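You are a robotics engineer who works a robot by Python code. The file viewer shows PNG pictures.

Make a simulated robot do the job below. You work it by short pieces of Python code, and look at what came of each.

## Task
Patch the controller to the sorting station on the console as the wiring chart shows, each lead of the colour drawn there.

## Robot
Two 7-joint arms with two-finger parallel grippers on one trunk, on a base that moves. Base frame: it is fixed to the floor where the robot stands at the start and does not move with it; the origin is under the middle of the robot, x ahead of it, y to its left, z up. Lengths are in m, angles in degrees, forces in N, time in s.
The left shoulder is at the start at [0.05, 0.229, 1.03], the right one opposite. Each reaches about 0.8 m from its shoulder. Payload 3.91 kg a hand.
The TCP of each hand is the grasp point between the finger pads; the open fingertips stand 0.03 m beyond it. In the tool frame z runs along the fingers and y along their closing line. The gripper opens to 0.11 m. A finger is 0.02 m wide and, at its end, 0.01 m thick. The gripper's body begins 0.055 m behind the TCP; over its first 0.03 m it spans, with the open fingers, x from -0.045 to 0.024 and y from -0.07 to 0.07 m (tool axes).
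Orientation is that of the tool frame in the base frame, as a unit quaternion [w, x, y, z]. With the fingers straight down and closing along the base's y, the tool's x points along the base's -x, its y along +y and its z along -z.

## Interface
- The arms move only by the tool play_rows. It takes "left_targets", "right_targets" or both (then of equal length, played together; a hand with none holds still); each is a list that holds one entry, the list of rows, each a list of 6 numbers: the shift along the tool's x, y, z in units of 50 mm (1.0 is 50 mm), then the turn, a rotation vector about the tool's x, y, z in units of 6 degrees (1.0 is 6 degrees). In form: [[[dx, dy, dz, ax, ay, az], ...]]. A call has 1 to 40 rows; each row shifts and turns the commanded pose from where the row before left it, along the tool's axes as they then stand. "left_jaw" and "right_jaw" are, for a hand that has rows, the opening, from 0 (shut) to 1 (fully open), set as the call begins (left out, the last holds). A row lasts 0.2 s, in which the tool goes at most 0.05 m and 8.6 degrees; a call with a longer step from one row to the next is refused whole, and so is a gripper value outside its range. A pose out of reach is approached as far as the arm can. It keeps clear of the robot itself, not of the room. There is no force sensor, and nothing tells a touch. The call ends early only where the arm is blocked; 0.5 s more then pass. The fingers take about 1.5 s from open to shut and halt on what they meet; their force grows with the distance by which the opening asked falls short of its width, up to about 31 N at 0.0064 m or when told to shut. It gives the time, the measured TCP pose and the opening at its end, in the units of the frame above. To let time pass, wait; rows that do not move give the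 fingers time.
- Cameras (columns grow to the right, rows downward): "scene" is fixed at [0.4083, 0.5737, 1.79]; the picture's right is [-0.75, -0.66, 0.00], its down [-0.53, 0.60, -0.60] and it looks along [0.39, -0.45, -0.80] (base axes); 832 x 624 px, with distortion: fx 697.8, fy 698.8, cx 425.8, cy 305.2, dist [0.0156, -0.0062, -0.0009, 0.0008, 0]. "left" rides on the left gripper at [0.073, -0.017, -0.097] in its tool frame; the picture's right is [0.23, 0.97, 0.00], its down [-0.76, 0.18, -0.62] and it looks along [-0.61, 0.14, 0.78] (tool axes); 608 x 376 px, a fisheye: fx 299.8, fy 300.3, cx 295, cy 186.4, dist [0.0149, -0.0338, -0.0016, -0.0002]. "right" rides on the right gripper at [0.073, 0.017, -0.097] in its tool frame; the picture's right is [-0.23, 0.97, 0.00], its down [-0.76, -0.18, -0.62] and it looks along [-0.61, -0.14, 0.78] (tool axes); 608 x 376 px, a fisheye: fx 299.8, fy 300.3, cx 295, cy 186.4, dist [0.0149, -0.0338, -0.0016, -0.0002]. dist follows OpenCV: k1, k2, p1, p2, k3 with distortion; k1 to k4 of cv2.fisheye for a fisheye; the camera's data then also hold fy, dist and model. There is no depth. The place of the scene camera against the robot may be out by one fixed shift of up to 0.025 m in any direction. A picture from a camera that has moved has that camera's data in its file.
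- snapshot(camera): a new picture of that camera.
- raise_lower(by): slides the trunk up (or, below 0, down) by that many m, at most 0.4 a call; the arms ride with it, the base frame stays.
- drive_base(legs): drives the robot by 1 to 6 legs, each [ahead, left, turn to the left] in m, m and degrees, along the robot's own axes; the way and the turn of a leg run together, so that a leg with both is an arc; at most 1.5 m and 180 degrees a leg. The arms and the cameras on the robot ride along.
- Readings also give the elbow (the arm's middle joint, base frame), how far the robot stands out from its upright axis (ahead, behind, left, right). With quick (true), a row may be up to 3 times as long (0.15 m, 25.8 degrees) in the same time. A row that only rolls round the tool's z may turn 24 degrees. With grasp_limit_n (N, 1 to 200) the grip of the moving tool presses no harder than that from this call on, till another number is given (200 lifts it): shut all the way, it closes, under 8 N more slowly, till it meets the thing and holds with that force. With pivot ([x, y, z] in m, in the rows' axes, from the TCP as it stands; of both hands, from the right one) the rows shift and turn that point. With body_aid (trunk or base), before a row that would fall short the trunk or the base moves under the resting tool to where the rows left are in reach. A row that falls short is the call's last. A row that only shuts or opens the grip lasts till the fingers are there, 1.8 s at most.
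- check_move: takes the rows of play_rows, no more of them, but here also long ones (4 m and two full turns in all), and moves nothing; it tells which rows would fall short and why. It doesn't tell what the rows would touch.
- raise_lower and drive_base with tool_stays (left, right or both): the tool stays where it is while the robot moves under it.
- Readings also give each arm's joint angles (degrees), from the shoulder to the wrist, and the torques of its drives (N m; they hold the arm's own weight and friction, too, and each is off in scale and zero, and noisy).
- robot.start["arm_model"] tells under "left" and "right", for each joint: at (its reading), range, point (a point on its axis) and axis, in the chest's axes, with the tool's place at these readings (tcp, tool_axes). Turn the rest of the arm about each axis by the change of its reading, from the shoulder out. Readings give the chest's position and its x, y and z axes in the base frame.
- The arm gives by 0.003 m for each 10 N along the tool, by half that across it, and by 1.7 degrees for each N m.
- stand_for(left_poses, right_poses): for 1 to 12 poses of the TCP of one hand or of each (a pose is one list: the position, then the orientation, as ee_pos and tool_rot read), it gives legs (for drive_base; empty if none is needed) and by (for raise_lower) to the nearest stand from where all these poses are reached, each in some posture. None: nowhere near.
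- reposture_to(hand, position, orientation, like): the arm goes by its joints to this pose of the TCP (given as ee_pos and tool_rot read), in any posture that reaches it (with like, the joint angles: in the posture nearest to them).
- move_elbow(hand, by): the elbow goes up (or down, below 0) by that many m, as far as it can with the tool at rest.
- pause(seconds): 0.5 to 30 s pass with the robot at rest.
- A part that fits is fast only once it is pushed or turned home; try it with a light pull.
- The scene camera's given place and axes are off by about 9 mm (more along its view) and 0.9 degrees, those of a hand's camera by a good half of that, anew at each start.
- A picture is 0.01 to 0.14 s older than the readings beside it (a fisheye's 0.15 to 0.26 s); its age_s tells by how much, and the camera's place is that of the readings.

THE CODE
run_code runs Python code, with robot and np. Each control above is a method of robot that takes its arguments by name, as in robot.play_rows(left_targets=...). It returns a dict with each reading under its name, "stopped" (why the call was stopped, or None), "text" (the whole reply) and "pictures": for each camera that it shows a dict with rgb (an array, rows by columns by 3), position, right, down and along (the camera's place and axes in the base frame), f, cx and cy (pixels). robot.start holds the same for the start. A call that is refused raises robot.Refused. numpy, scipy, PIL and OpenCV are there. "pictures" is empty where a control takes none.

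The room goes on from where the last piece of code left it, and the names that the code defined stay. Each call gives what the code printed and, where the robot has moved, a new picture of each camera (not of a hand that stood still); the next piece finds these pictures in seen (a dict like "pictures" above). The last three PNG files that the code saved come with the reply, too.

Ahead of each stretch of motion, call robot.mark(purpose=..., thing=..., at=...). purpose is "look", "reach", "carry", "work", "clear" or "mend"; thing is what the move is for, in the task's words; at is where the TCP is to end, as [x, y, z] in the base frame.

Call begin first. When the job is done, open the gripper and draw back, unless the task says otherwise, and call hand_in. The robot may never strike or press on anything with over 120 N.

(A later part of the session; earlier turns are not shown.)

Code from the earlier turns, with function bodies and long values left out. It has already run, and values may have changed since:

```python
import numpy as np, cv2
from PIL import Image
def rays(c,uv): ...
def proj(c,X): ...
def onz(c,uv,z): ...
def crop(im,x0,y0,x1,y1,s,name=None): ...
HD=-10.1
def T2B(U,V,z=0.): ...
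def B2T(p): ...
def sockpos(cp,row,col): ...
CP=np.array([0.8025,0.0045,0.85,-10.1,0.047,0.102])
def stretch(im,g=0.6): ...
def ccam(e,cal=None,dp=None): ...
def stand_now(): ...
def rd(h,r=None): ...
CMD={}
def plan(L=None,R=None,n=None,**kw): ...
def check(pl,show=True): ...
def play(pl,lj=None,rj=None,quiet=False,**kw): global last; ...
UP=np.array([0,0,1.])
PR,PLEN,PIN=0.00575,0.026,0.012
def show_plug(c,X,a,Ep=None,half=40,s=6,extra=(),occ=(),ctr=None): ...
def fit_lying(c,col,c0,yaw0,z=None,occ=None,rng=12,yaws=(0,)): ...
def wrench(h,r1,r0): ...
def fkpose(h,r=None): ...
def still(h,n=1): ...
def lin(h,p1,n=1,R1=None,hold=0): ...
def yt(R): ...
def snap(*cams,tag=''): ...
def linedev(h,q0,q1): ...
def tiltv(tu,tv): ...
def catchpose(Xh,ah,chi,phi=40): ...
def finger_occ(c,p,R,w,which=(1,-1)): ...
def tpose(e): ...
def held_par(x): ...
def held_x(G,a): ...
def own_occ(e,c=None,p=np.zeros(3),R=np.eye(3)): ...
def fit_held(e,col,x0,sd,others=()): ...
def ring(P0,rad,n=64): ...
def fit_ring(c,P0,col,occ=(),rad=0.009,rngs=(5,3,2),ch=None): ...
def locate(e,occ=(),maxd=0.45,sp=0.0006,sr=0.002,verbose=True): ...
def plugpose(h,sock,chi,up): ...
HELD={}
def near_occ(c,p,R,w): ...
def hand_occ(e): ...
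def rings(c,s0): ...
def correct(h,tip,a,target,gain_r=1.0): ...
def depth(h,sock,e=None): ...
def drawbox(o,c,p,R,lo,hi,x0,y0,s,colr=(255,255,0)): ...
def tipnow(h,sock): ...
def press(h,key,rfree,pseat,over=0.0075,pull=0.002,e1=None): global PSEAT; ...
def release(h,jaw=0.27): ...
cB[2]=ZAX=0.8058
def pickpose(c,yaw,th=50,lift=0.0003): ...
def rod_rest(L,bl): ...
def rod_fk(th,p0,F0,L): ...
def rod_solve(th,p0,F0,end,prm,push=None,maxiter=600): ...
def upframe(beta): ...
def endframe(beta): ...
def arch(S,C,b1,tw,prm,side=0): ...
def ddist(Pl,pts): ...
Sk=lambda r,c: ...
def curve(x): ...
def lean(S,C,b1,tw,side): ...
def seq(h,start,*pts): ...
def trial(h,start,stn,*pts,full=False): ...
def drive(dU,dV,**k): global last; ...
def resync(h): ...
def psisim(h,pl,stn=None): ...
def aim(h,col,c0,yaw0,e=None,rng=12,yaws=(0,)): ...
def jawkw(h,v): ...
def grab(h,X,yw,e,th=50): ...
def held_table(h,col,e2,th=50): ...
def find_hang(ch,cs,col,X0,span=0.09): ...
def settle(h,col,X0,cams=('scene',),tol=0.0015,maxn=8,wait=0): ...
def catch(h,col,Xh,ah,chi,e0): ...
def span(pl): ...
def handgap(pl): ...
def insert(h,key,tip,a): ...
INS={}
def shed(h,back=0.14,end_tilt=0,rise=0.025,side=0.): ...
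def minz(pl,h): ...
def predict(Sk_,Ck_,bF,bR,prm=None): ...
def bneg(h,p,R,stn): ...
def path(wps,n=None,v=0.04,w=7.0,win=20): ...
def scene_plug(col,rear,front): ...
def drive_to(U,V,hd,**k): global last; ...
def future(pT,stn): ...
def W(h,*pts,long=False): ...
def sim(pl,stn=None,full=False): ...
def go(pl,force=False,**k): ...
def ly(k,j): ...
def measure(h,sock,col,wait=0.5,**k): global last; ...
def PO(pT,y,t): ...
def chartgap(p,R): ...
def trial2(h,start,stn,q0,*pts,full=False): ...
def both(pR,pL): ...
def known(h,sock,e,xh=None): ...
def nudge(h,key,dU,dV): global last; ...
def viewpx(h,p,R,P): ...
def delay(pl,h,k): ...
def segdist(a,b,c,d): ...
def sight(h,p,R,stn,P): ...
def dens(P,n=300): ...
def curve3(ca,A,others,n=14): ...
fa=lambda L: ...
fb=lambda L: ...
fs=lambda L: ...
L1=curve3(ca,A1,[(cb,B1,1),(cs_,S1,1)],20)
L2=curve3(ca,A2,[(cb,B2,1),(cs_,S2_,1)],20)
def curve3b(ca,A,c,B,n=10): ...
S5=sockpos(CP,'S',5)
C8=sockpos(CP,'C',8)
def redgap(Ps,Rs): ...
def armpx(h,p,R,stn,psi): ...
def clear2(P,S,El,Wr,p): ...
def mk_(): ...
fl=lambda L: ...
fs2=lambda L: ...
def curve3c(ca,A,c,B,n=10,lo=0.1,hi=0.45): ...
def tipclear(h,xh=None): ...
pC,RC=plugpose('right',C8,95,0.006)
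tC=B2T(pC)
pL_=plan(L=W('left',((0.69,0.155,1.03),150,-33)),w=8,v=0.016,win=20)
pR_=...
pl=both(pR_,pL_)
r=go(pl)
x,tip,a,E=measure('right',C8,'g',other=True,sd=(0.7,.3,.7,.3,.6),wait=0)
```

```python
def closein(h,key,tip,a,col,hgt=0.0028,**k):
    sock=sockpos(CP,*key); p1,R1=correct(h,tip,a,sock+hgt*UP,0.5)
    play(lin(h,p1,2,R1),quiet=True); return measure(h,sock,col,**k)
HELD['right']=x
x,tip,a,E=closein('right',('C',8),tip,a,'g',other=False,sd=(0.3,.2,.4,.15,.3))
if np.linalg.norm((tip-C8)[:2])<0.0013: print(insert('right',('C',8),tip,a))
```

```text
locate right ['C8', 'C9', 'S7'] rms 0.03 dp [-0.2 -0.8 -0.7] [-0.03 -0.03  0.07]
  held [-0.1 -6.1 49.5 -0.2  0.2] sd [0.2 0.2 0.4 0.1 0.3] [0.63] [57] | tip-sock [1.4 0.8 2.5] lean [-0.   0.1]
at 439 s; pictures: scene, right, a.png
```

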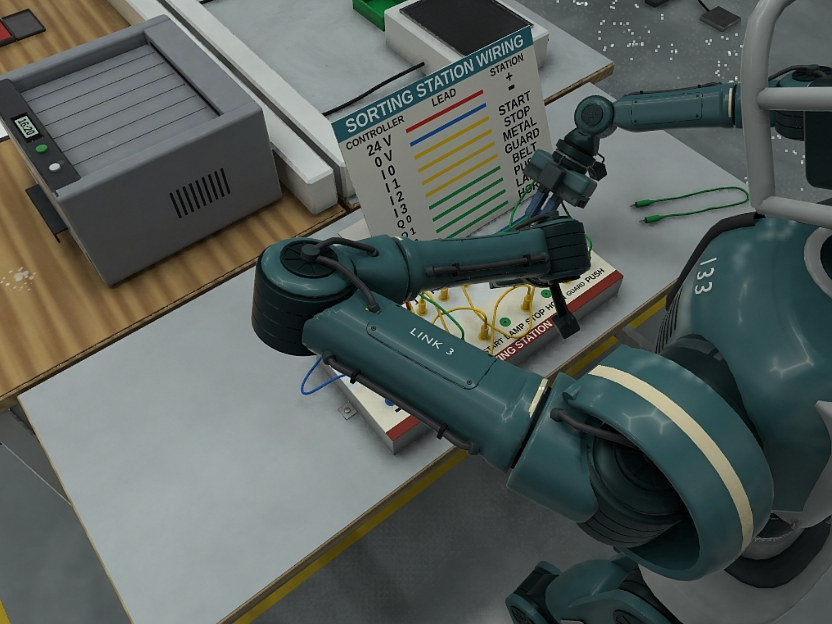

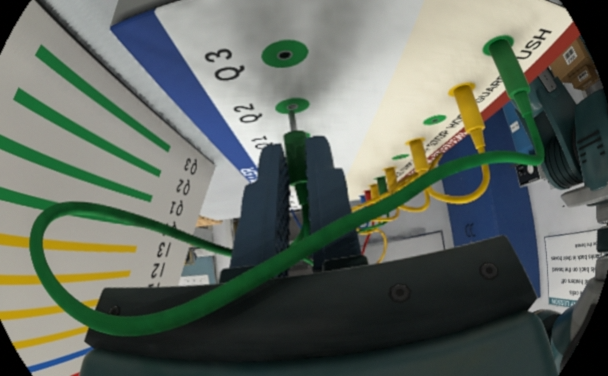

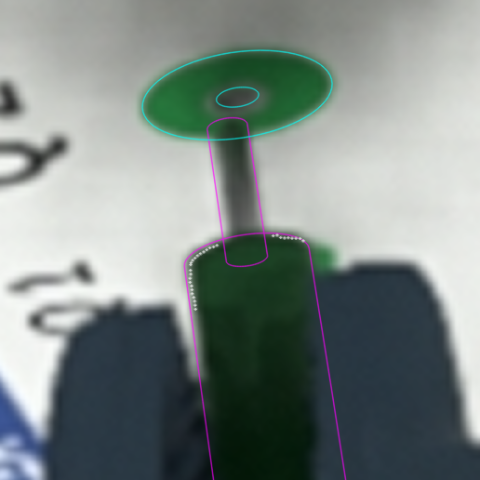

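```python
tp=tip.copy(); tp[:2]=C8[:2]+0.75*(tip-C8)[:2]
print(insert('right',('C',8),tp,a))
```

```text
entered: tip [ 0.4 -0.5 -2.9] F [-0.  -1.1  4. ]
  pressed: face [ 0.5 -0.6  0.4] F [-2.1 -3.8 14.7] give 7.5
  pulled: face [ 0.5 -0.8  0.5] F [ 2.3 -0.9 -1.8] give -3.3
True
at 442 s; pictures: scene, right, b.png
```

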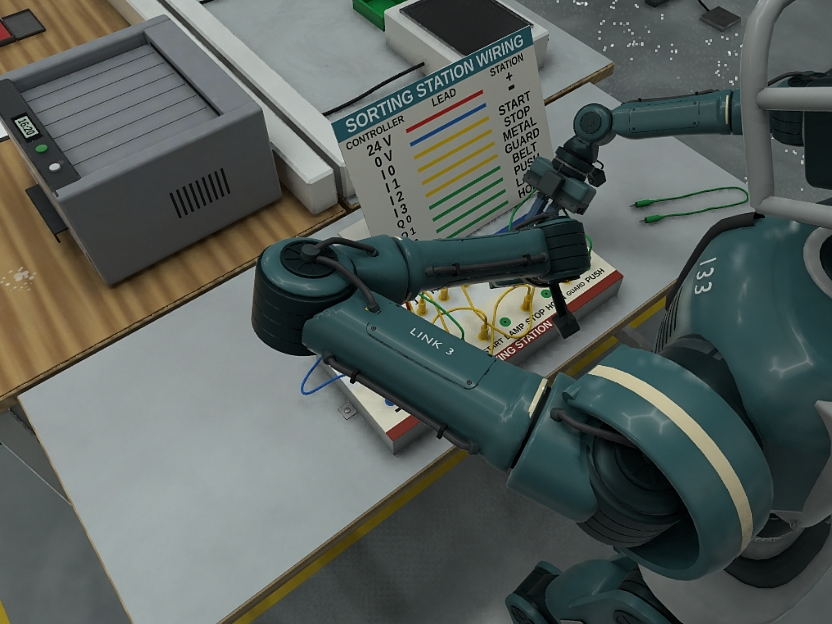

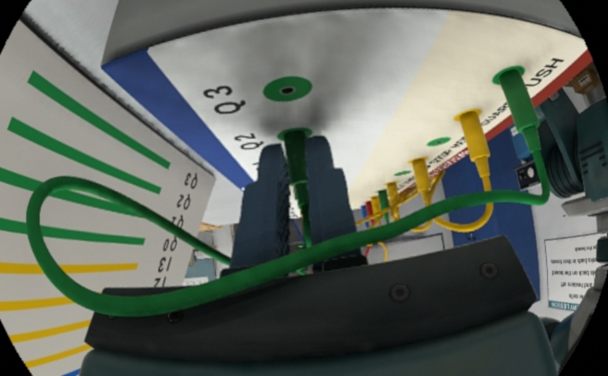

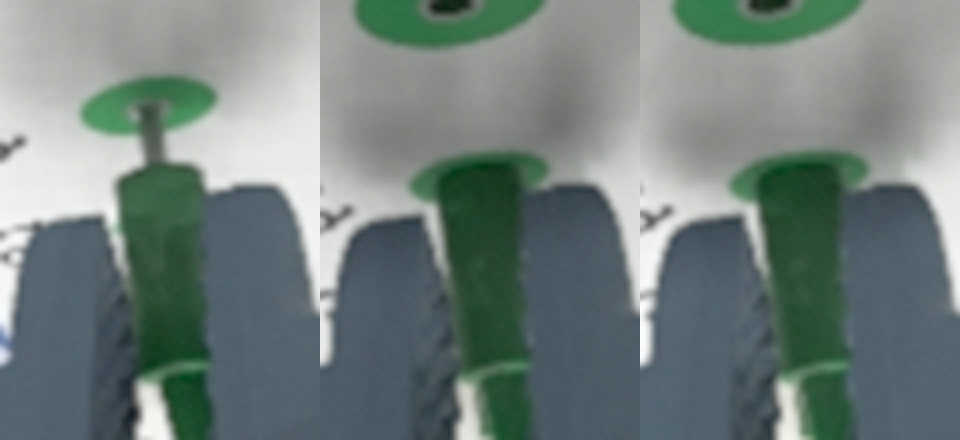

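```python
HELD['left']=HELD['left']+np.array([-0.6,0.8,0,0,0])
pL,RL=plugpose('left',S5,-12,0.006); print(B2T(pL),yt(RL))
OBS=np.vstack([np.array([T2B(*p[:3]) for p in dens(L1[1:,:3],120)]),np.array([T2B(*p[:3]) for p in dens(np.delete(L2,9,0)[:-1,:3],120)]),[sockpos(CP,'S',k)+z*UP for k in(4,6,8,9) for z in np.linspace(0,0.05,8)]])
def los(cp,P): 
    d=(cp-P)/np.linalg.norm(cp-P); v=OBS-P; s=v@d; return round(1000*np.linalg.norm(v-s[:,None]*d,axis=1)[s>0].min(),1)
for wr,y_,t_ in(((0.80,-0.12,1.055),280,-22),((0.83,-0.10,1.055),285,-20),((0.84,-0.06,1.06),295,-15),((0.79,-0.10,1.06),270,-20),((0.76,-0.10,1.06),262,-22),((0.85,-0.08,1.07),275,-15)):
    p_,R_=PO(wr,y_,t_); cp=p_+R_@np.array([0.073,0.017,-0.097])
    print(wr,y_,t_,viewpx('right',p_,R_,[S5,S5+0.03*UP])[0].tolist(),round(np.linalg.norm(cp-S5),3),[los(cp,S5+z*UP) for z in(0,0.012,0.024)],round(chartgap(p_,R_),3),bneg('right',p_,R_,stand_now()))
```

```text
[0.7074 0.132  0.9003] (np.float64(168.0), np.float64(-39.89980724727919))
(0.8, -0.12, 1.055) 280 -22 [[340.0, 150.0], [344.0, 166.0]] 0.451 [np.float64(11.1), np.float64(10.9), np.float64(2.7)] 0.175 38
(0.83, -0.1, 1.055) 285 -20 [[349.0, 152.0], [353.0, 169.0]] 0.445 [np.float64(16.4), np.float64(10.2), np.float64(1.8)] 0.147 39
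(0.84, -0.06, 1.06) 295 -15 [[338.0, 158.0], [341.0, 174.0]] 0.426 [np.float64(14.4), np.float64(6.8), np.float64(1.2)] 0.141 36
(0.79, -0.1, 1.06) 270 -20 [[363.0, 138.0], [368.0, 155.0]] 0.434 [np.float64(8.0), np.float64(8.0), np.float64(3.6)] 0.189 42
(0.76, -0.1, 1.06) 262 -22 [[363.0, 127.0], [367.0, 144.0]] 0.428 [np.float64(2.6), np.float64(2.2), np.float64(7.2)] 0.216 35
(0.85, -0.08, 1.07) 275 -15 [[392.0, 143.0], [398.0, 158.0]] 0.441 [np.float64(13.8), np.float64(6.1), np.float64(2.1)] 0.139 39
at 442 s; pictures: none, as the robot has not moved
```

```python
wr=(0.825,-0.09,1.055); print(viewpx('right',*PO(wr,283,-35),[S5,S5+0.03*UP]))
def mk_():
    p0=B2T(CMD['right'][0])
    pR_=plan(R=W('right',((p0[0]-0.001,p0[1]-0.012,0.92),275,-40,0.5),((p0[0]-0.002,p0[1]-0.018,1.02),277,-39,0.8),(wr,283,-35)),w=8,v=0.035,win=15)
    pL_=plan(L=[(pL+0.075*UP+T2B(-0.012,0.003,0),RL,0.8),(pL+0.03*UP+T2B(-0.004,0,0),RL,0.5),(pL+0.014*UP,RL,0.4),(pL,RL,0.3)],w=8,v=0.035,win=12)
    return both(pR_,pL_)
pl=mk_(); print(sim(pl),handgap(pl))
if handgap(pl)>0.05 and 'every row' in check(pl,False)['text']:
    robot.mark(purpose='clear',thing='green plug in socket Q2',at=[float(v) for v in T2B(*wr)])
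    release('right',0.25); pl=mk_()
    robot.mark(purpose='carry',thing='other plug of the green lead to socket LAMP',at=[float(v) for v in pL])
    r=go(pl)
    if r and not r['stopped']: x,tip,a,E=measure('left',S5,'g',other=True,sd=(1,1.5,2,.4,.8))
```

```text
(array([[343.,  90.],
       [347., 108.]]), 0.429)
right rows 10 min margin 35 clr 106 chart 0.082 end q [ 84.  53. -88.  80. 121. -79. -81.] psi [90. 90.]
left rows 10 min margin 14 clr 95 chart 0.211 end q [  80.    9. -122.  112.   25.  -76.  115.] psi [102. 102.]
True 0.14091831081246642
right rows 10 min margin 35 clr 105 chart 0.081 end q [ 84.  53. -88.  80. 121. -79. -81.] psi [90. 90.]
left rows 10 min margin 14 clr 95 chart 0.211 end q [  80.    9. -122.  112.   25.  -76.  115.] psi [102. 102.]
t 444.8 stopped None
  right T [ 0.8241 -0.0899  1.0537] err mm(T) [-0.9  0.1 -1.3] deg [-0.01  0.02 -0.  ] w 0.0274 q [82.0, 53.0, -85.3, 79.6, 120.0, -80.1, -80.2]
  left T [0.7082 0.1325 0.8999] err mm(T) [ 0.8  0.5 -0.4] deg [0.21 0.09 0.18] w 0.0106 q [77.9, 9.7, -120.5, 112.1, 24.3, -77.2, 112.5]
  locate left ['C9', 'S5', 'S7'] rms 0.05 dp [-0.1 -0.8 -0.6] [-0.04 -0.05 -0.05]
  locate right ['S5', 'S7'] rms 0.10 dp [-0.6 -0.7 -0.2] [-0.03  0.06  0.17]
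  held [-3.7 -0.9 49.3 -0.   0.1] sd [0.8 0.9 1.9 0.3 0.8] [0.59, 0.76] [11, 23] | tip-sock [ 0.8 -0.2  4.6] lean [-0.9  0.3]
at 445 s; pictures: scene, right, left, a.png
```

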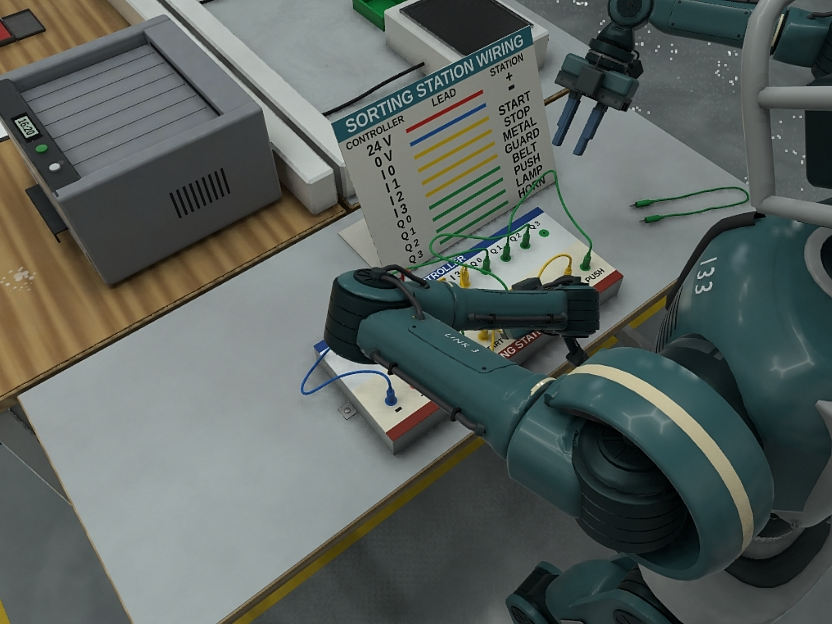

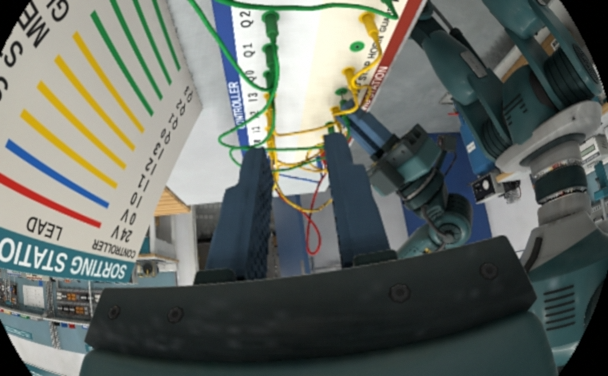

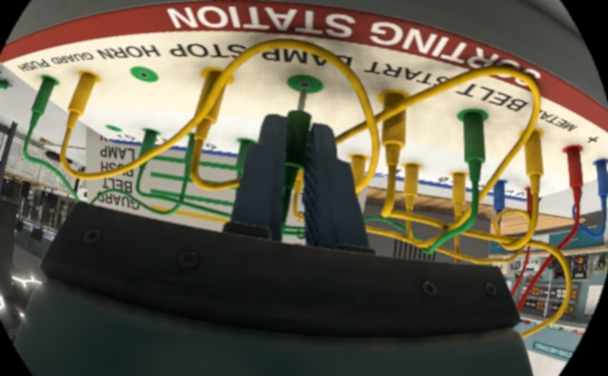

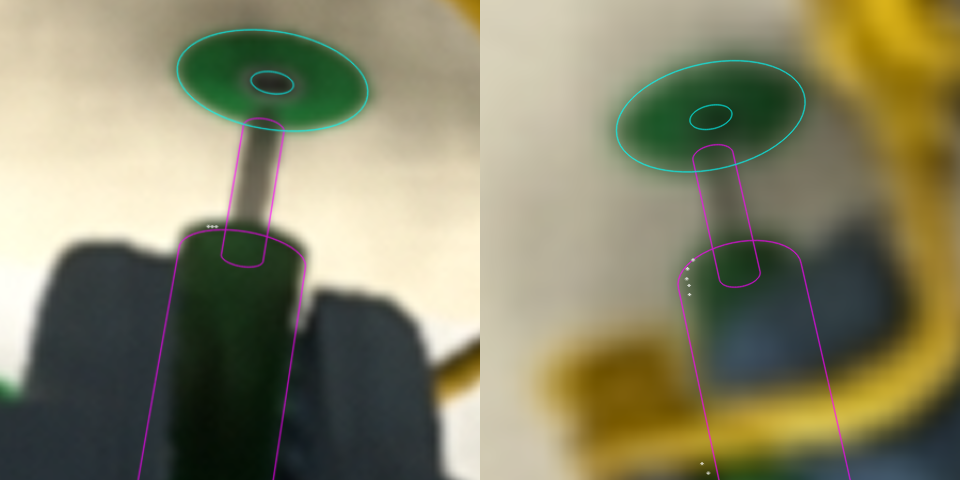

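```python
from scipy.ndimage import map_coordinates
def lum(c): return c['rgb'].astype(float).mean(2)
def pin_off(c,tip,a,s0=0.005,s1=0.0095,w=0.0045):
    v=tip-c['position']; n=np.cross(a,v); n/=np.linalg.norm(n); u=np.linspace(-w,w,61); L=lum(c); pr=0
    for s in np.linspace(s0,s1,8):
        px=proj(c,tip-a*s+u[:,None]*n); pr=pr+map_coordinates(L,px[:,::-1].T,order=3)/8
    bg=np.interp(u,[u[:5].mean(),u[-5:].mean()],[pr[:5].mean(),pr[-5:].mean()]); d=np.maximum(1-pr/bg,0); d=np.maximum(d-0.3*d.max(),0)
    return n,(d*u).sum()/d.sum(),pr
def face_off(c,tip,a):
    v=tip-c['position']; n=np.cross(a,v); n/=np.linalg.norm(n); m=np.cross(n,a); m*=np.sign(m@(-v)); s=np.linspace(-0.003,0.003,61); L=lum(c); o=[]
    for t in(-0.0034,0.0034):
        P0=tip-a*PIN+n*t+m*np.sqrt(0.00575**2-t*t); pr=map_coordinates(L,proj(c,P0+s[:,None]*a)[:,::-1].T,order=3); mid=(pr[:6].mean()+pr[-6:].mean())/2; o.append(np.interp(mid,np.maximum.accumulate(pr),s))
    k=np.cross(v,n); k/=np.linalg.norm(k); k*=np.sign(k@a); return k,np.mean(o)*(a@k),np.round(np.array(o)*1000,2)
def refine(h,E,tip,a,sock,s0=0.005,s1=0.0095):
    o='left' if h=='right' else 'right'; c1,c2=ccam(E[h]),ccam(E[o]); t=tip.copy()
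    for it in range(3):
        n1,d1,_=pin_off(c1,t,a,s0,s1); n2,d2,pr=pin_off(c2,t,a,s0,s1); k,d3,oo=face_off(c1,t,a)
        t=t+np.linalg.solve(np.array([n1,n2,k]),[d1,d2,d3])
    p,R=tpose(E[h]); xh=held_x(R.T@(t-a*(PLEN/2+PIN)-p),R.T@a)
    print('  refined tip-sock',(B2T(t-sock)*1000).round(1),'held',xh.round(1),oo,pr[::6].round())
    ims=[]
    for c in(c1,c2):
        half=int(np.clip(0.023*300/np.linalg.norm(c['position']-t),15,60)); ims.append(cv2.resize(show_plug(c,t-a*(PLEN/2+PIN),a,np.zeros((0,2)),half,int(round(240/half)),extra=rings(c,sock),ctr=t-a*0.012),(480,480)))
    Image.fromarray(np.hstack(ims)).save('a.png'); return t,xh
p,R=tpose(E['left']); a0=R@held_par(HELD['left'])[1]
t,xh=refine('left',E,tip,a0,S5)
```

```text
refined tip-sock [ 0.6 -0.2  4. ] held [-3.  -0.3 50.1 -0.1  0.1] [-0.01  0.02] [109. 106. 103.  95.  86.  81.  88. 106. 124. 134. 139.]
at 445 s; pictures: a.png
```

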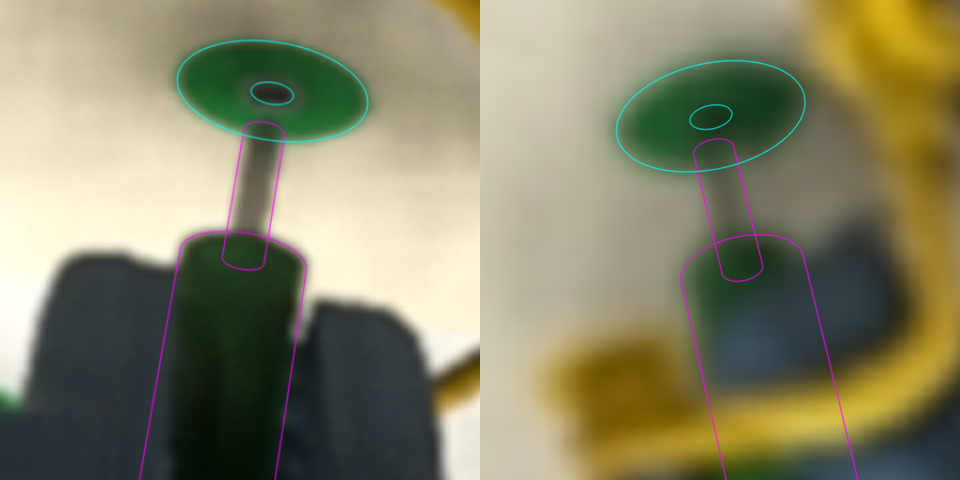

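```python
HELD['left']=xh; print(tipclear('left'))
print(insert('left',('S',5),t,a0))
```

```text
2.7
  entered: tip [ 0.2 -0.  -4.7] F [3.  0.1 3.9]
  pressed: face [ 0.3 -0.3  0.3] F [ 2.   3.2 18.5] give 6.5
  pulled: face [0.1 0.2 0.8] F [ 2.2 -1.2 -2.4] give -1.6
True
at 448 s; pictures: scene, left, b.png
```

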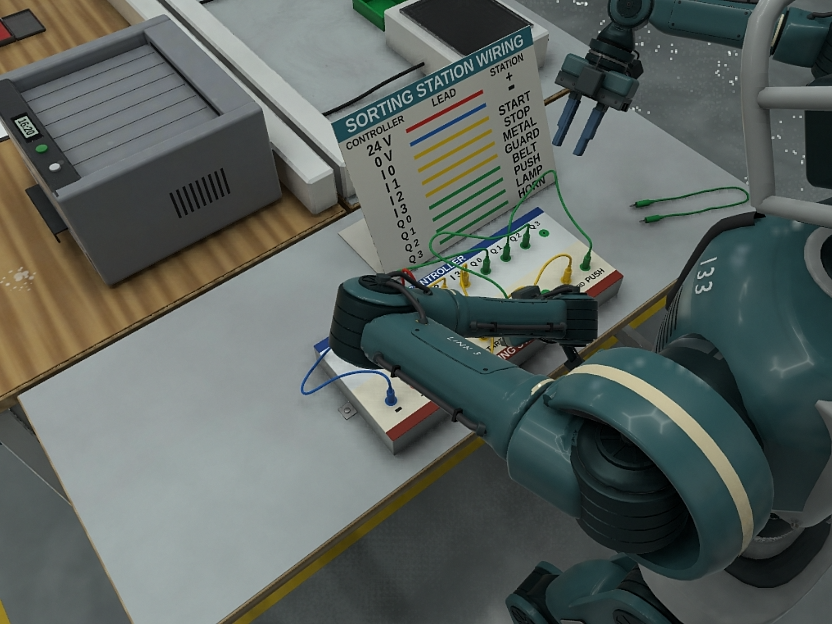

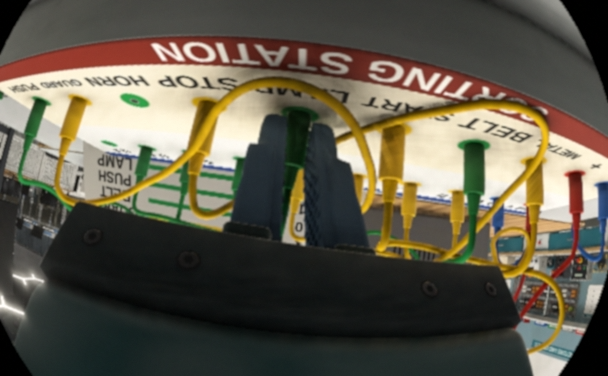

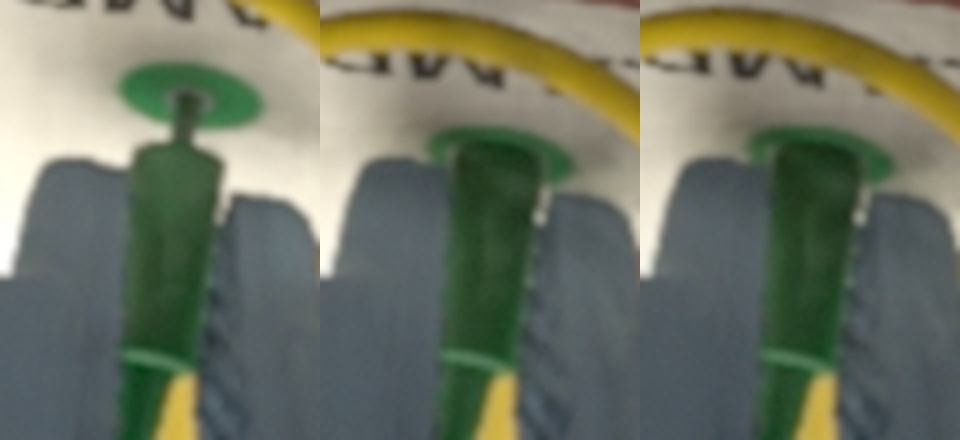

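```python
last=dict(robot.pause(seconds=0.5)); d,e=depth('left',S5); print(d,wrench('left',last,INS['rfree'])[0])
c=ccam(e); Image.fromarray(cv2.resize(show_plug(c,S5+UP*PLEN/2,-UP,np.zeros((0,2)),40,6,extra=rings(c,S5),ctr=S5+0.008*UP),(480,480))).save('a.png')
EG=snap('scene',tag='x'); cs_=ccam(EG['scene']); crop(stretch(EG['scene']['c']['rgb']),620,175,760,235,8,'b.png')
for px in ([642,204],[653,218.5]): print(B2T(onz(cs_,[px],ZAX)[0]))
X2,yw2,info=fit_lying(cs_,'g',T2B(0.739,-0.273,ZAX),65+HD,rng=6,yaws=(-10,0,10)); print(B2T(X2),yw2-HD,info['rms'],info['q'])
```

```text
[0.2 0.  0.6] [-0.3 -0.2 -1.9]
[ 0.775  -0.289   0.8058]
[ 0.7368 -0.2753  0.8058]
[ 0.738  -0.277   0.8058] 63.73448746004911 [0.13] 0.9195528030395508
at 449 s; pictures: scene, a.png, b.png
```

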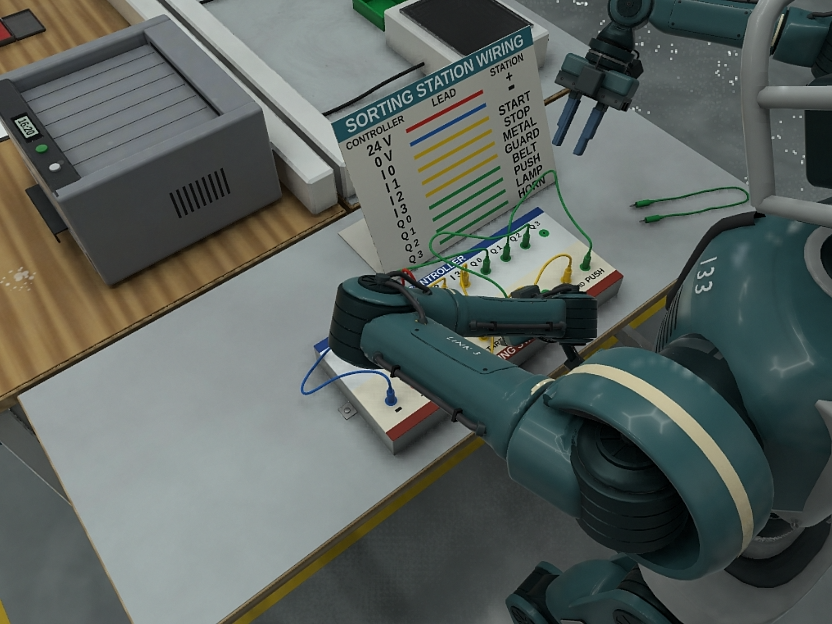

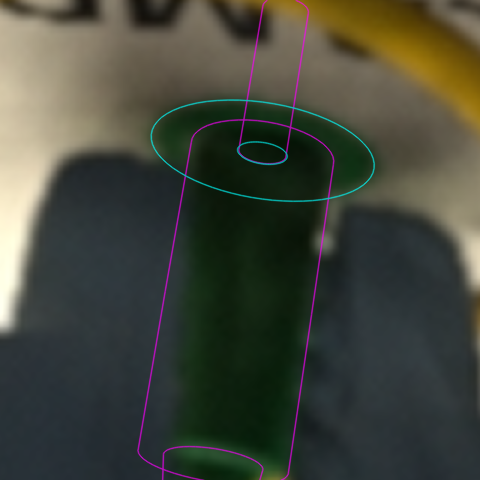

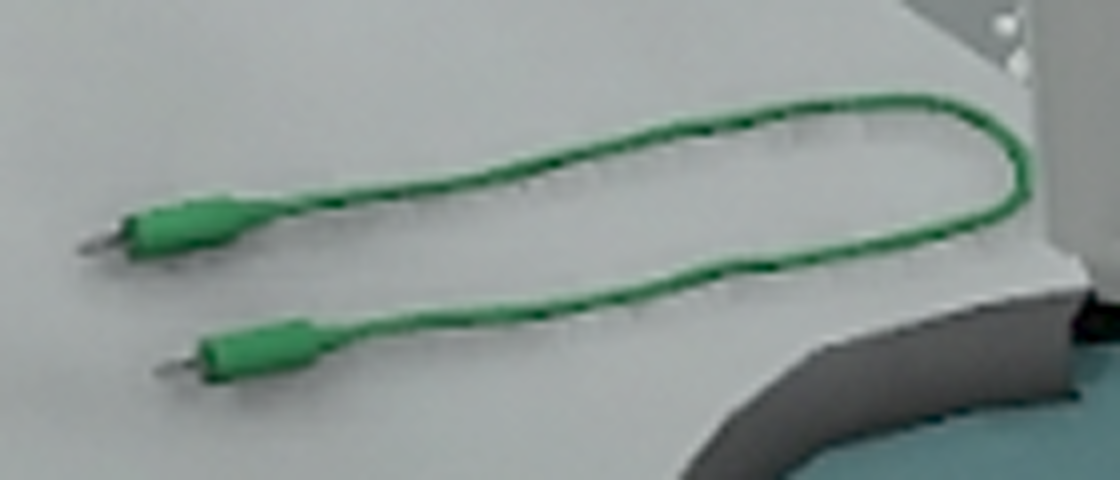

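```python
p2,R2=pickpose(X2,yw2); wl=(0.675,0.155,1.05)
def mk_():
    pl_=CMD['left']; pb=B2T(pl_[0]-0.045*pl_[1][:,2])
    pL_=plan(L=W('left',(pb,168,-40,0.5),((0.665,0.142,0.98),158,-38),(wl,135,-38)),w=6,v=0.03)
    pR_=plan(R=W('right',((0.81,-0.2,1.03),215,-5),((0.76,-0.30,0.97),140,22),(B2T(p2+0.045*UP),yw2-HD,50)),w=8.2,v=0.045)
    return both(pR_,pL_)
pl=mk_(); print(sim(pl),handgap(pl))
if sim(pl) and 'every row' in check(pl,False)['text']:
    robot.mark(purpose='clear',thing='green plug in socket LAMP',at=[float(v) for v in T2B(*wl)])
    release('left',0.22)
    robot.mark(purpose='reach',thing='plug of the last green lead',at=[float(v) for v in p2])
    r=go(mk_(),rj=0.28)
    last=dict(robot.pause(seconds=0.5))
    X,yw,e=aim('right','g',X2,yw2,rng=20,yaws=(-8,0,8))
```

```text
right rows 31 min margin 22 clr 138 chart 0.145 end q [ 14.  72. -41.  70. 140. -58.  75.] psi [ 90. 102.]
left rows 31 min margin 8 clr 76 chart 0.206 end q [  91.   32. -103.  135.   46.  -63.   70.] psi [96. 96.]
True 0.20317918063720153
right rows 31 min margin 22 clr 138 chart 0.145 end q [ 14.  72. -41.  70. 140. -58.  75.] psi [ 90. 102.]
left rows 31 min margin 8 clr 76 chart 0.206 end q [  91.   32. -103.  135.   46.  -63.   70.] psi [96. 96.]
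right rows 31 min margin 22 clr 138 chart 0.145 end q [ 14.  72. -41.  70. 140. -58.  75.] psi [ 90. 102.]
left rows 31 min margin 8 clr 76 chart 0.205 end q [  91.   32. -103.  135.   45.  -63.   70.] psi [96. 96.]
t 455.8 stopped None
  right T [ 0.7259 -0.2973  0.8695] err mm(T) [-2.4 -0.8 -2.1] deg [0.09 0.1  0.07] w 0.0312 q [50.5, 76.2, -92.8, 69.6, 162.6, -53.3, 62.9]
  left T [0.674  0.1551 1.049 ] err mm(T) [-1.   0.1 -1. ] deg [-0.03  0.11  0.04] w 0.0248 q [104.0, 28.4, -115.0, 135.5, 45.1, -55.0, 80.2]
  plug at [ 0.737  -0.2723  0.8058] yaw 65.0 moved mm [-1.   4.7  0. ] [0.14] [165] q 0.94
at 456 s; pictures: scene, right, left, a.png
```

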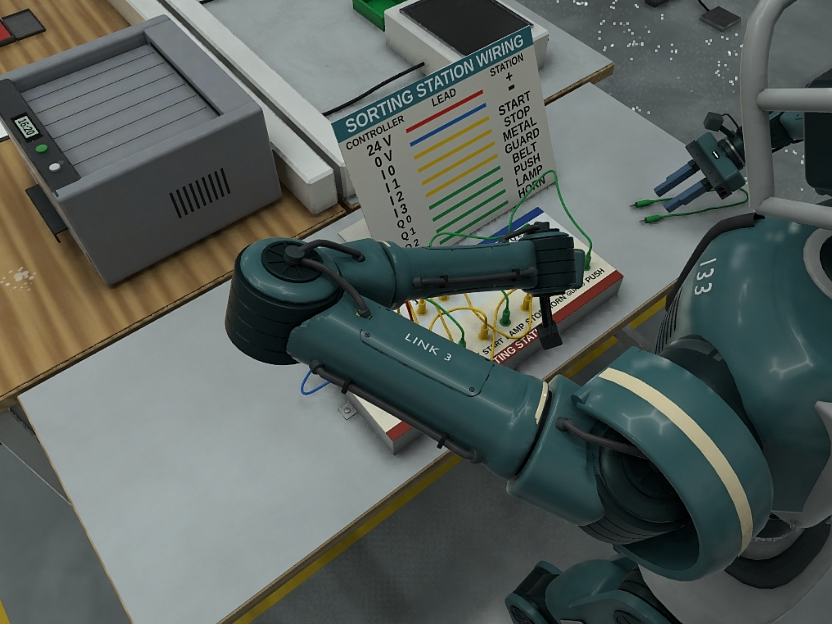

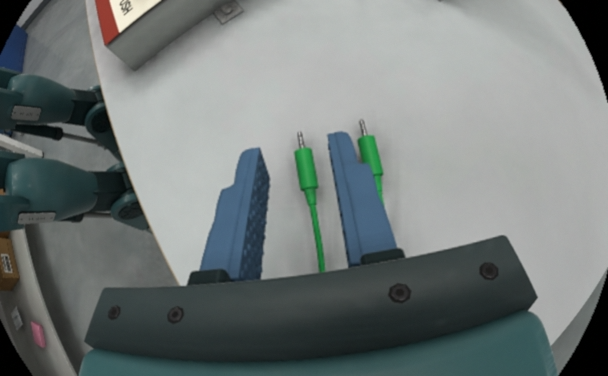

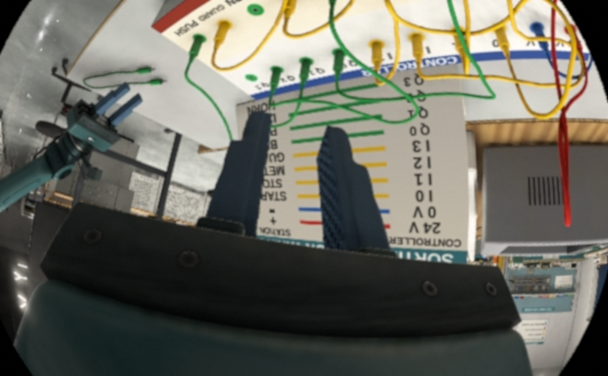

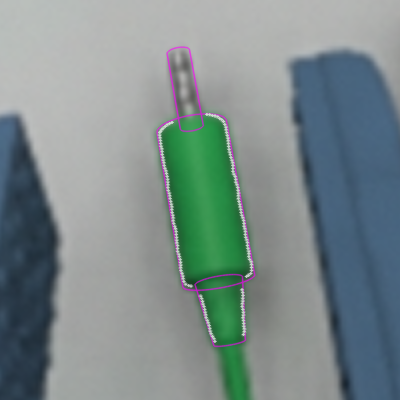

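```python
print(check(plan(R=[(pickpose(X,yw)[0]-0.0015*UP,pickpose(X,yw)[1],0.5)]),False)['text'])
e2=grab('right',X,yw,e)
if e2: held_table('right','g',e2)
```

```text
every row is in reach
  down: give 1.5 F [0.5 2.6 3.8] None
  width 0.0102 q [35.3, 68.5, -76.1, 60.2, 157.3, -56.0, 61.0]
  held [ 0.9 -5.9 49.6 -0.2  0. ] [0.23] [122]
at 458 s; pictures: scene, right, a.png
```

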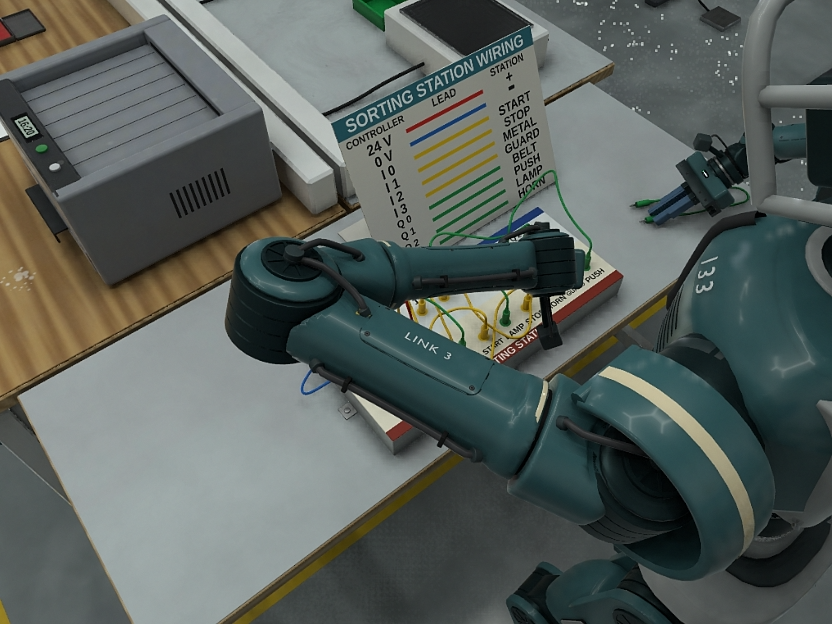

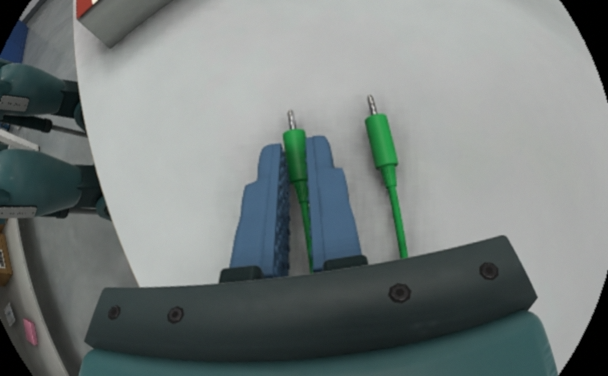

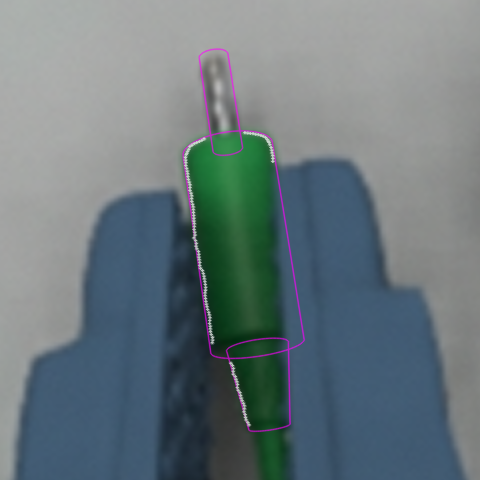

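```python
robot.mark(purpose='carry',thing='last green lead',at=[float(v) for v in T2B(0.735,-0.205,1.37)])
p0=B2T(CMD['right'][0])
pl=plan(R=W('right',((p0[0]+0.002,p0[1]-0.008,0.885),68,47,0.8),((0.74,-0.33,1.10),135,18),((0.74,-0.30,1.28),210,-12),((0.735,-0.205,1.37),270,-30)),w=8.2,v=0.045)
r=go(pl)
if r and not r['stopped']:
    last=dict(robot.pause(seconds=1.0)); EF=snap('scene','left',tag='loops'); Image.fromarray(EF['left']['c']['rgb']).save('b.png')
```

```text
right rows 30 min margin 9 clr 93 chart 0.169 end q [ 154.   57. -133.   74.  147. -105.  -70.] psi [114.  96.]
t 464.7 stopped None
  right T [ 0.7344 -0.2063  1.3699] err mm(T) [-0.6 -1.3 -0.1] deg [-0.04 -0.17  0.06] w 0.0101 q [126.5, 62.5, -87.8, 74.2, 130.3, -115.1, -57.9]
at 466 s; pictures: scene, right, b.png
```

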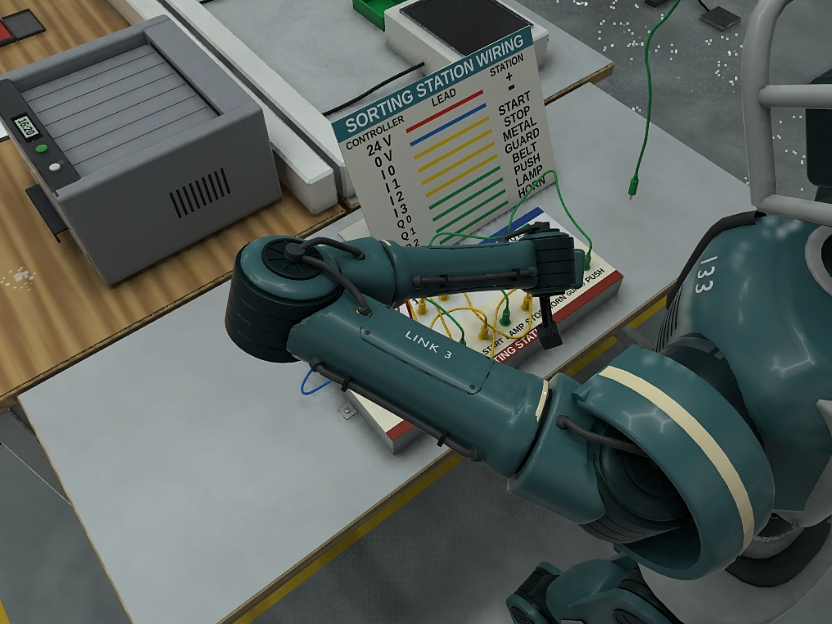

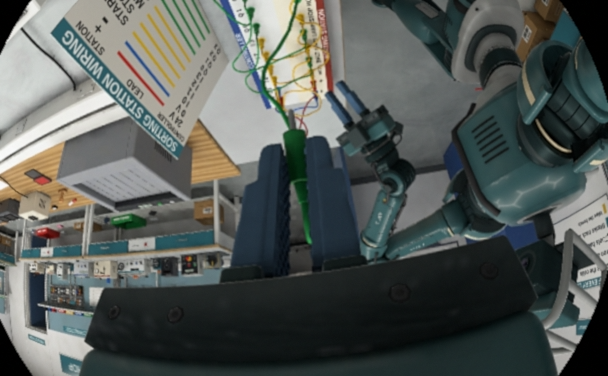

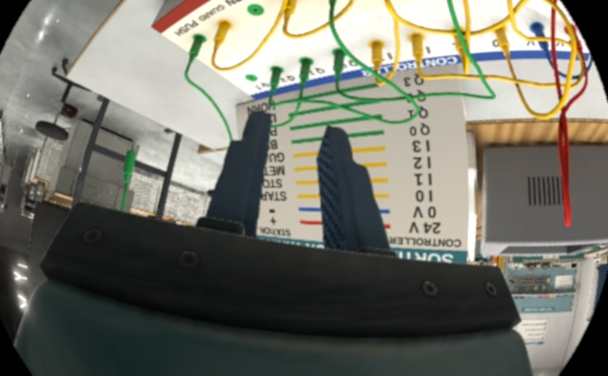

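```python
cl_=ccam(EF['left']); cs_=ccam(EF['scene'])
def tri2(c1,p1,c2,p2):
    A=0;b=0
    for c,p in((c1,p1),(c2,p2)):
        d=rays(c,np.array([p],float))[0]; M=np.eye(3)-np.outer(d,d); A=A+M; b=b+M@c['position']
    return np.linalg.solve(A,b)
P=B2T(tri2(cs_,[633,187],cl_,[129,165])); off=P-B2T(CMD['right'][0]); print(P,off)
tg=np.array([0.792,0.062,1.008])-off; tg[2]=1.372; print(tg)
robot.mark(purpose='carry',thing='last green lead to the left hand',at=[float(v) for v in T2B(*tg)])
pl=plan(R=W('right',(tg,270,-31)),win=(48,62)); n=len(pl['right'][0])-1; pl.update(still('left',n))
r=go(pl,lj=0.45)
if r: Xh,ah,E=settle('left','g',T2B(*(tg+off)),wait=3,tol=0.002)
```

```text
[ 0.7059 -0.1047  1.0149] [-0.0291  0.1003 -0.3551]
[ 0.8211 -0.0383  1.372 ]
right rows 16 min margin 0 clr 133 chart 0.334 end q [ 129.   38. -102.   65.  140.  -96.  -54.] psi [72. 96.]
left rows 16 min margin 8 clr 113 chart 0.292 end q [ 103.   29. -114.  135.   45.  -55.   79.] psi [108. 108.]
t 470.4 stopped None
  right T [ 0.8192 -0.0381  1.3706] err mm(T) [-1.9  0.1 -1.4] deg [ 0.05  0.05 -0.08] w 0.0101 q [121.2, 38.8, -88.4, 65.9, 131.5, -100.3, -49.3]
  left T [0.674  0.1551 1.049 ] err mm(T) [-1.   0.1 -1. ] deg [-0.03  0.11  0.04] w 0.0495 q [103.9, 28.2, -115.3, 135.4, 44.6, -54.8, 80.5]
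   [0.8127 0.0055 1.001 ] [  5.6 -13.4] [0.17, 0.64] [87, 39] q 0.86 0.70
   [0.8079 0.0203 1.0043] [  9.5 -14.1] [0.26, 0.21] [92, 35] q 0.91 0.70
   [0.8073 0.0211 1.0052] [ 1.5 -6.7] [0.2, 0.27] [92, 41] q 0.91 0.71
at 476 s; pictures: scene, right, left, a.png
```

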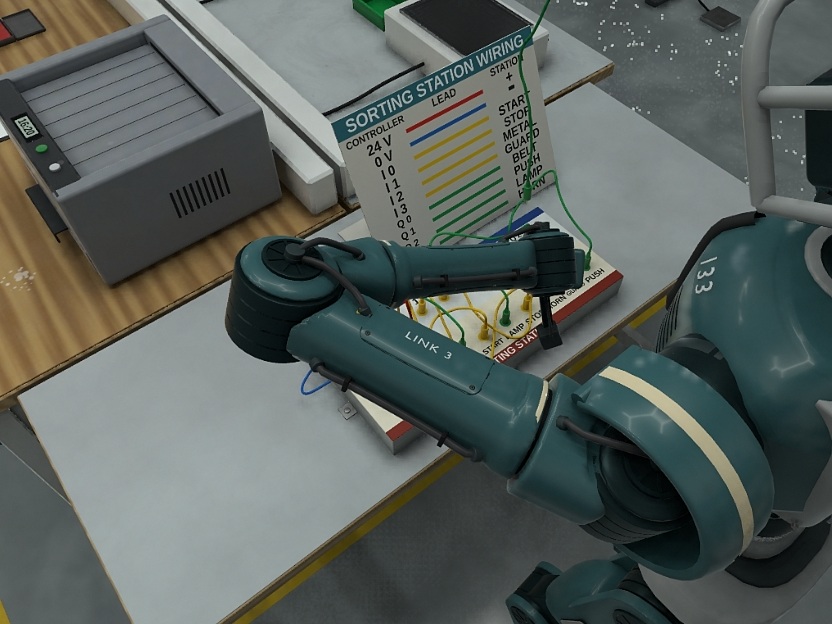

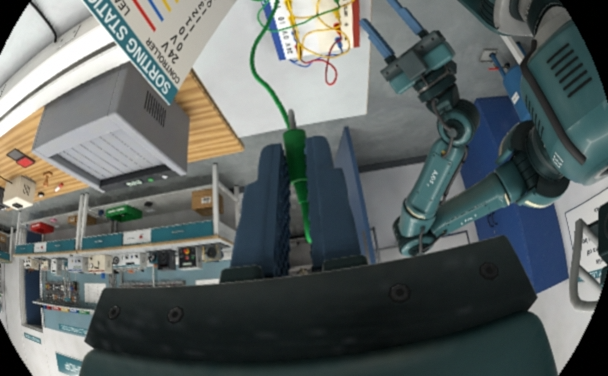

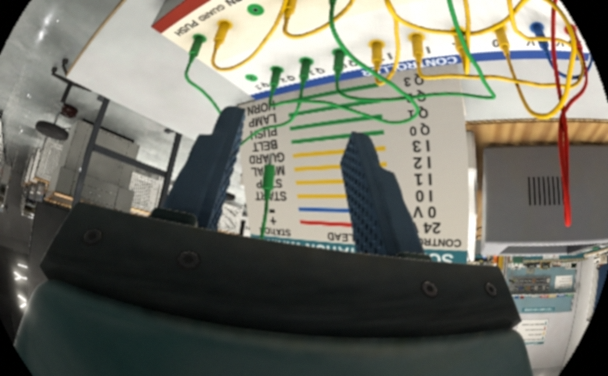

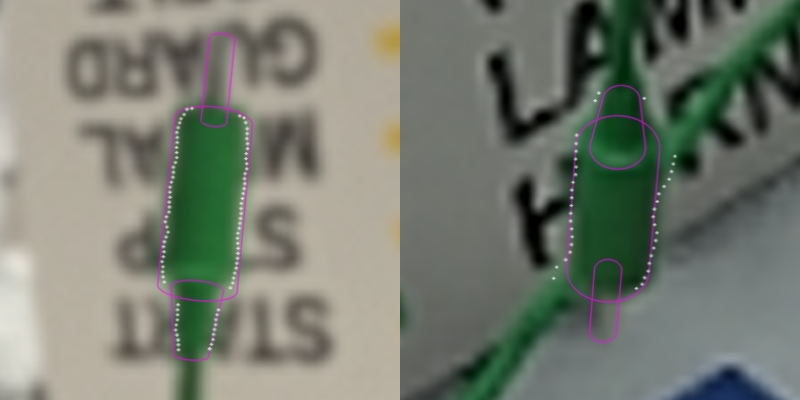

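```python
Xh2,ah2,E=settle('left','g',Xh,tol=0.002)
ah_=-UP+0.3*(ah2+UP); ah_/=np.linalg.norm(ah_)
e2=catch('left','g',Xh2,ah_,-45,E['left'])
```

```text
[0.8074 0.0209 1.0049] [ 5.2 -9.9] [0.22, 0.26] [91, 38] q 0.89 0.71
   [0.8069 0.0213 1.0052] [  7.3 -12.2] [0.22, 0.26] [94, 35] q 0.88 0.71
left rows 10 min margin 8 clr 95 chart 0.171 end q [  95.    8. -111.   98.   50.  -44.   68.] psi [108. 108.]
  expected in hand [ 0.4 -0.3 50.  -0.2 -0.8] shift px [-1.  1.] q 0.85
  width 0.0107 held [-0.5 -0.7 50.1 -0.2  0.1] [0.5] [79]
at 480 s; pictures: scene, left, a.png
```

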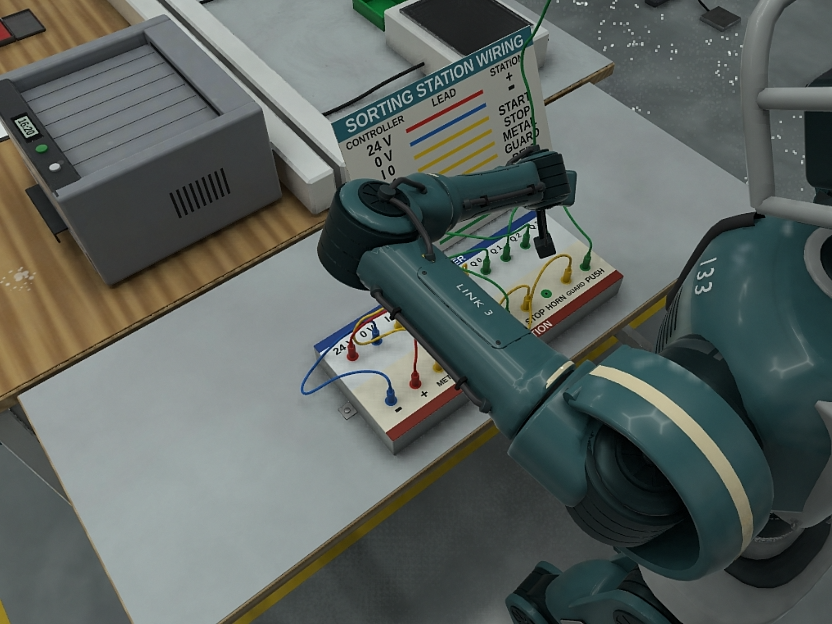

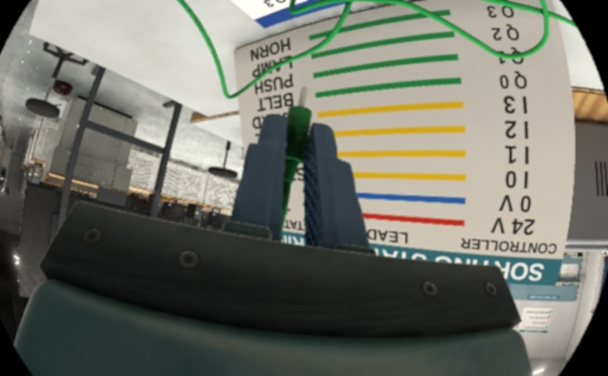

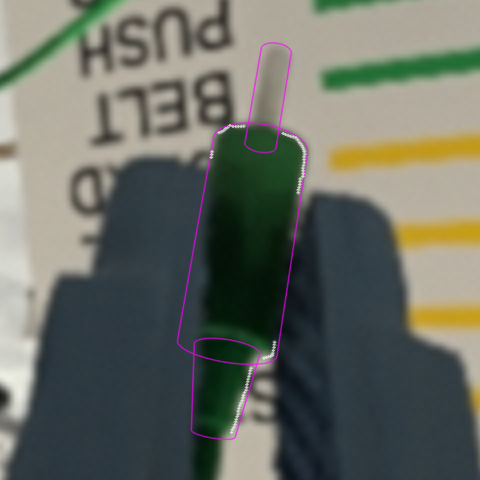

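```python
EH=snap('left',tag='loops'); ch=ccam(EH['left']); cw=ccam(E['left']); csn=ccam(EF['scene'])
Image.fromarray(np.hstack([crop(EH['left']['c']['rgb'],160,0,370,120,4)[:480],crop(stretch(EF['scene']['c']['rgb']),495,160,615,280,4)])).save('a.png')
print(B2T(tri2(csn,[551,171],ch,[231,96])))
SF=[(589,252),(590,244),(583,234),(571,219),(561,202),(556,186),(555,175),(550,171),(541,177),(529,191),(518,205),(511,219),(508,236)]
print('front'); curve3c(ch,[(180,2),(196,22),(212,50),(221,77),(230,96)],csn,SF,6,0.08,0.35)
print('rear'); curve3c(ch,[(245,91),(275,70),(310,52),(335,35),(347,10)],csn,SF,6,0.08,0.35)
```

```text
[ 0.8628 -0.1047  0.9361]
front
[[0.762, -0.06, 0.916, 0.088]]
[[0.779, -0.064, 0.919, 0.02]]
[[0.795, -0.068, 0.924, 0.214]]
[[0.808, -0.068, 0.934, 0.145]]
[[0.821, -0.07, 0.945, 0.522], [0.823, -0.073, 0.944, 0.269], [0.824, -0.075, 0.942, 0.051], [0.826, -0.077, 0.941, 0.203], [0.827, -0.079, 0.94, 0.418]]
[[0.858, -0.102, 0.939, 0.185]]
rear
[[0.873, -0.1, 0.927, 0.097]]
[[0.871, -0.073, 0.916, 0.07]]
[[0.861, -0.039, 0.917, 0.172]]
[[0.846, -0.006, 0.923, 0.132]]
[[0.832, 0.02, 0.927, 0.072]]
[[0.825, 0.03, 0.914, 0.111]]
at 480 s; pictures: a.png
```

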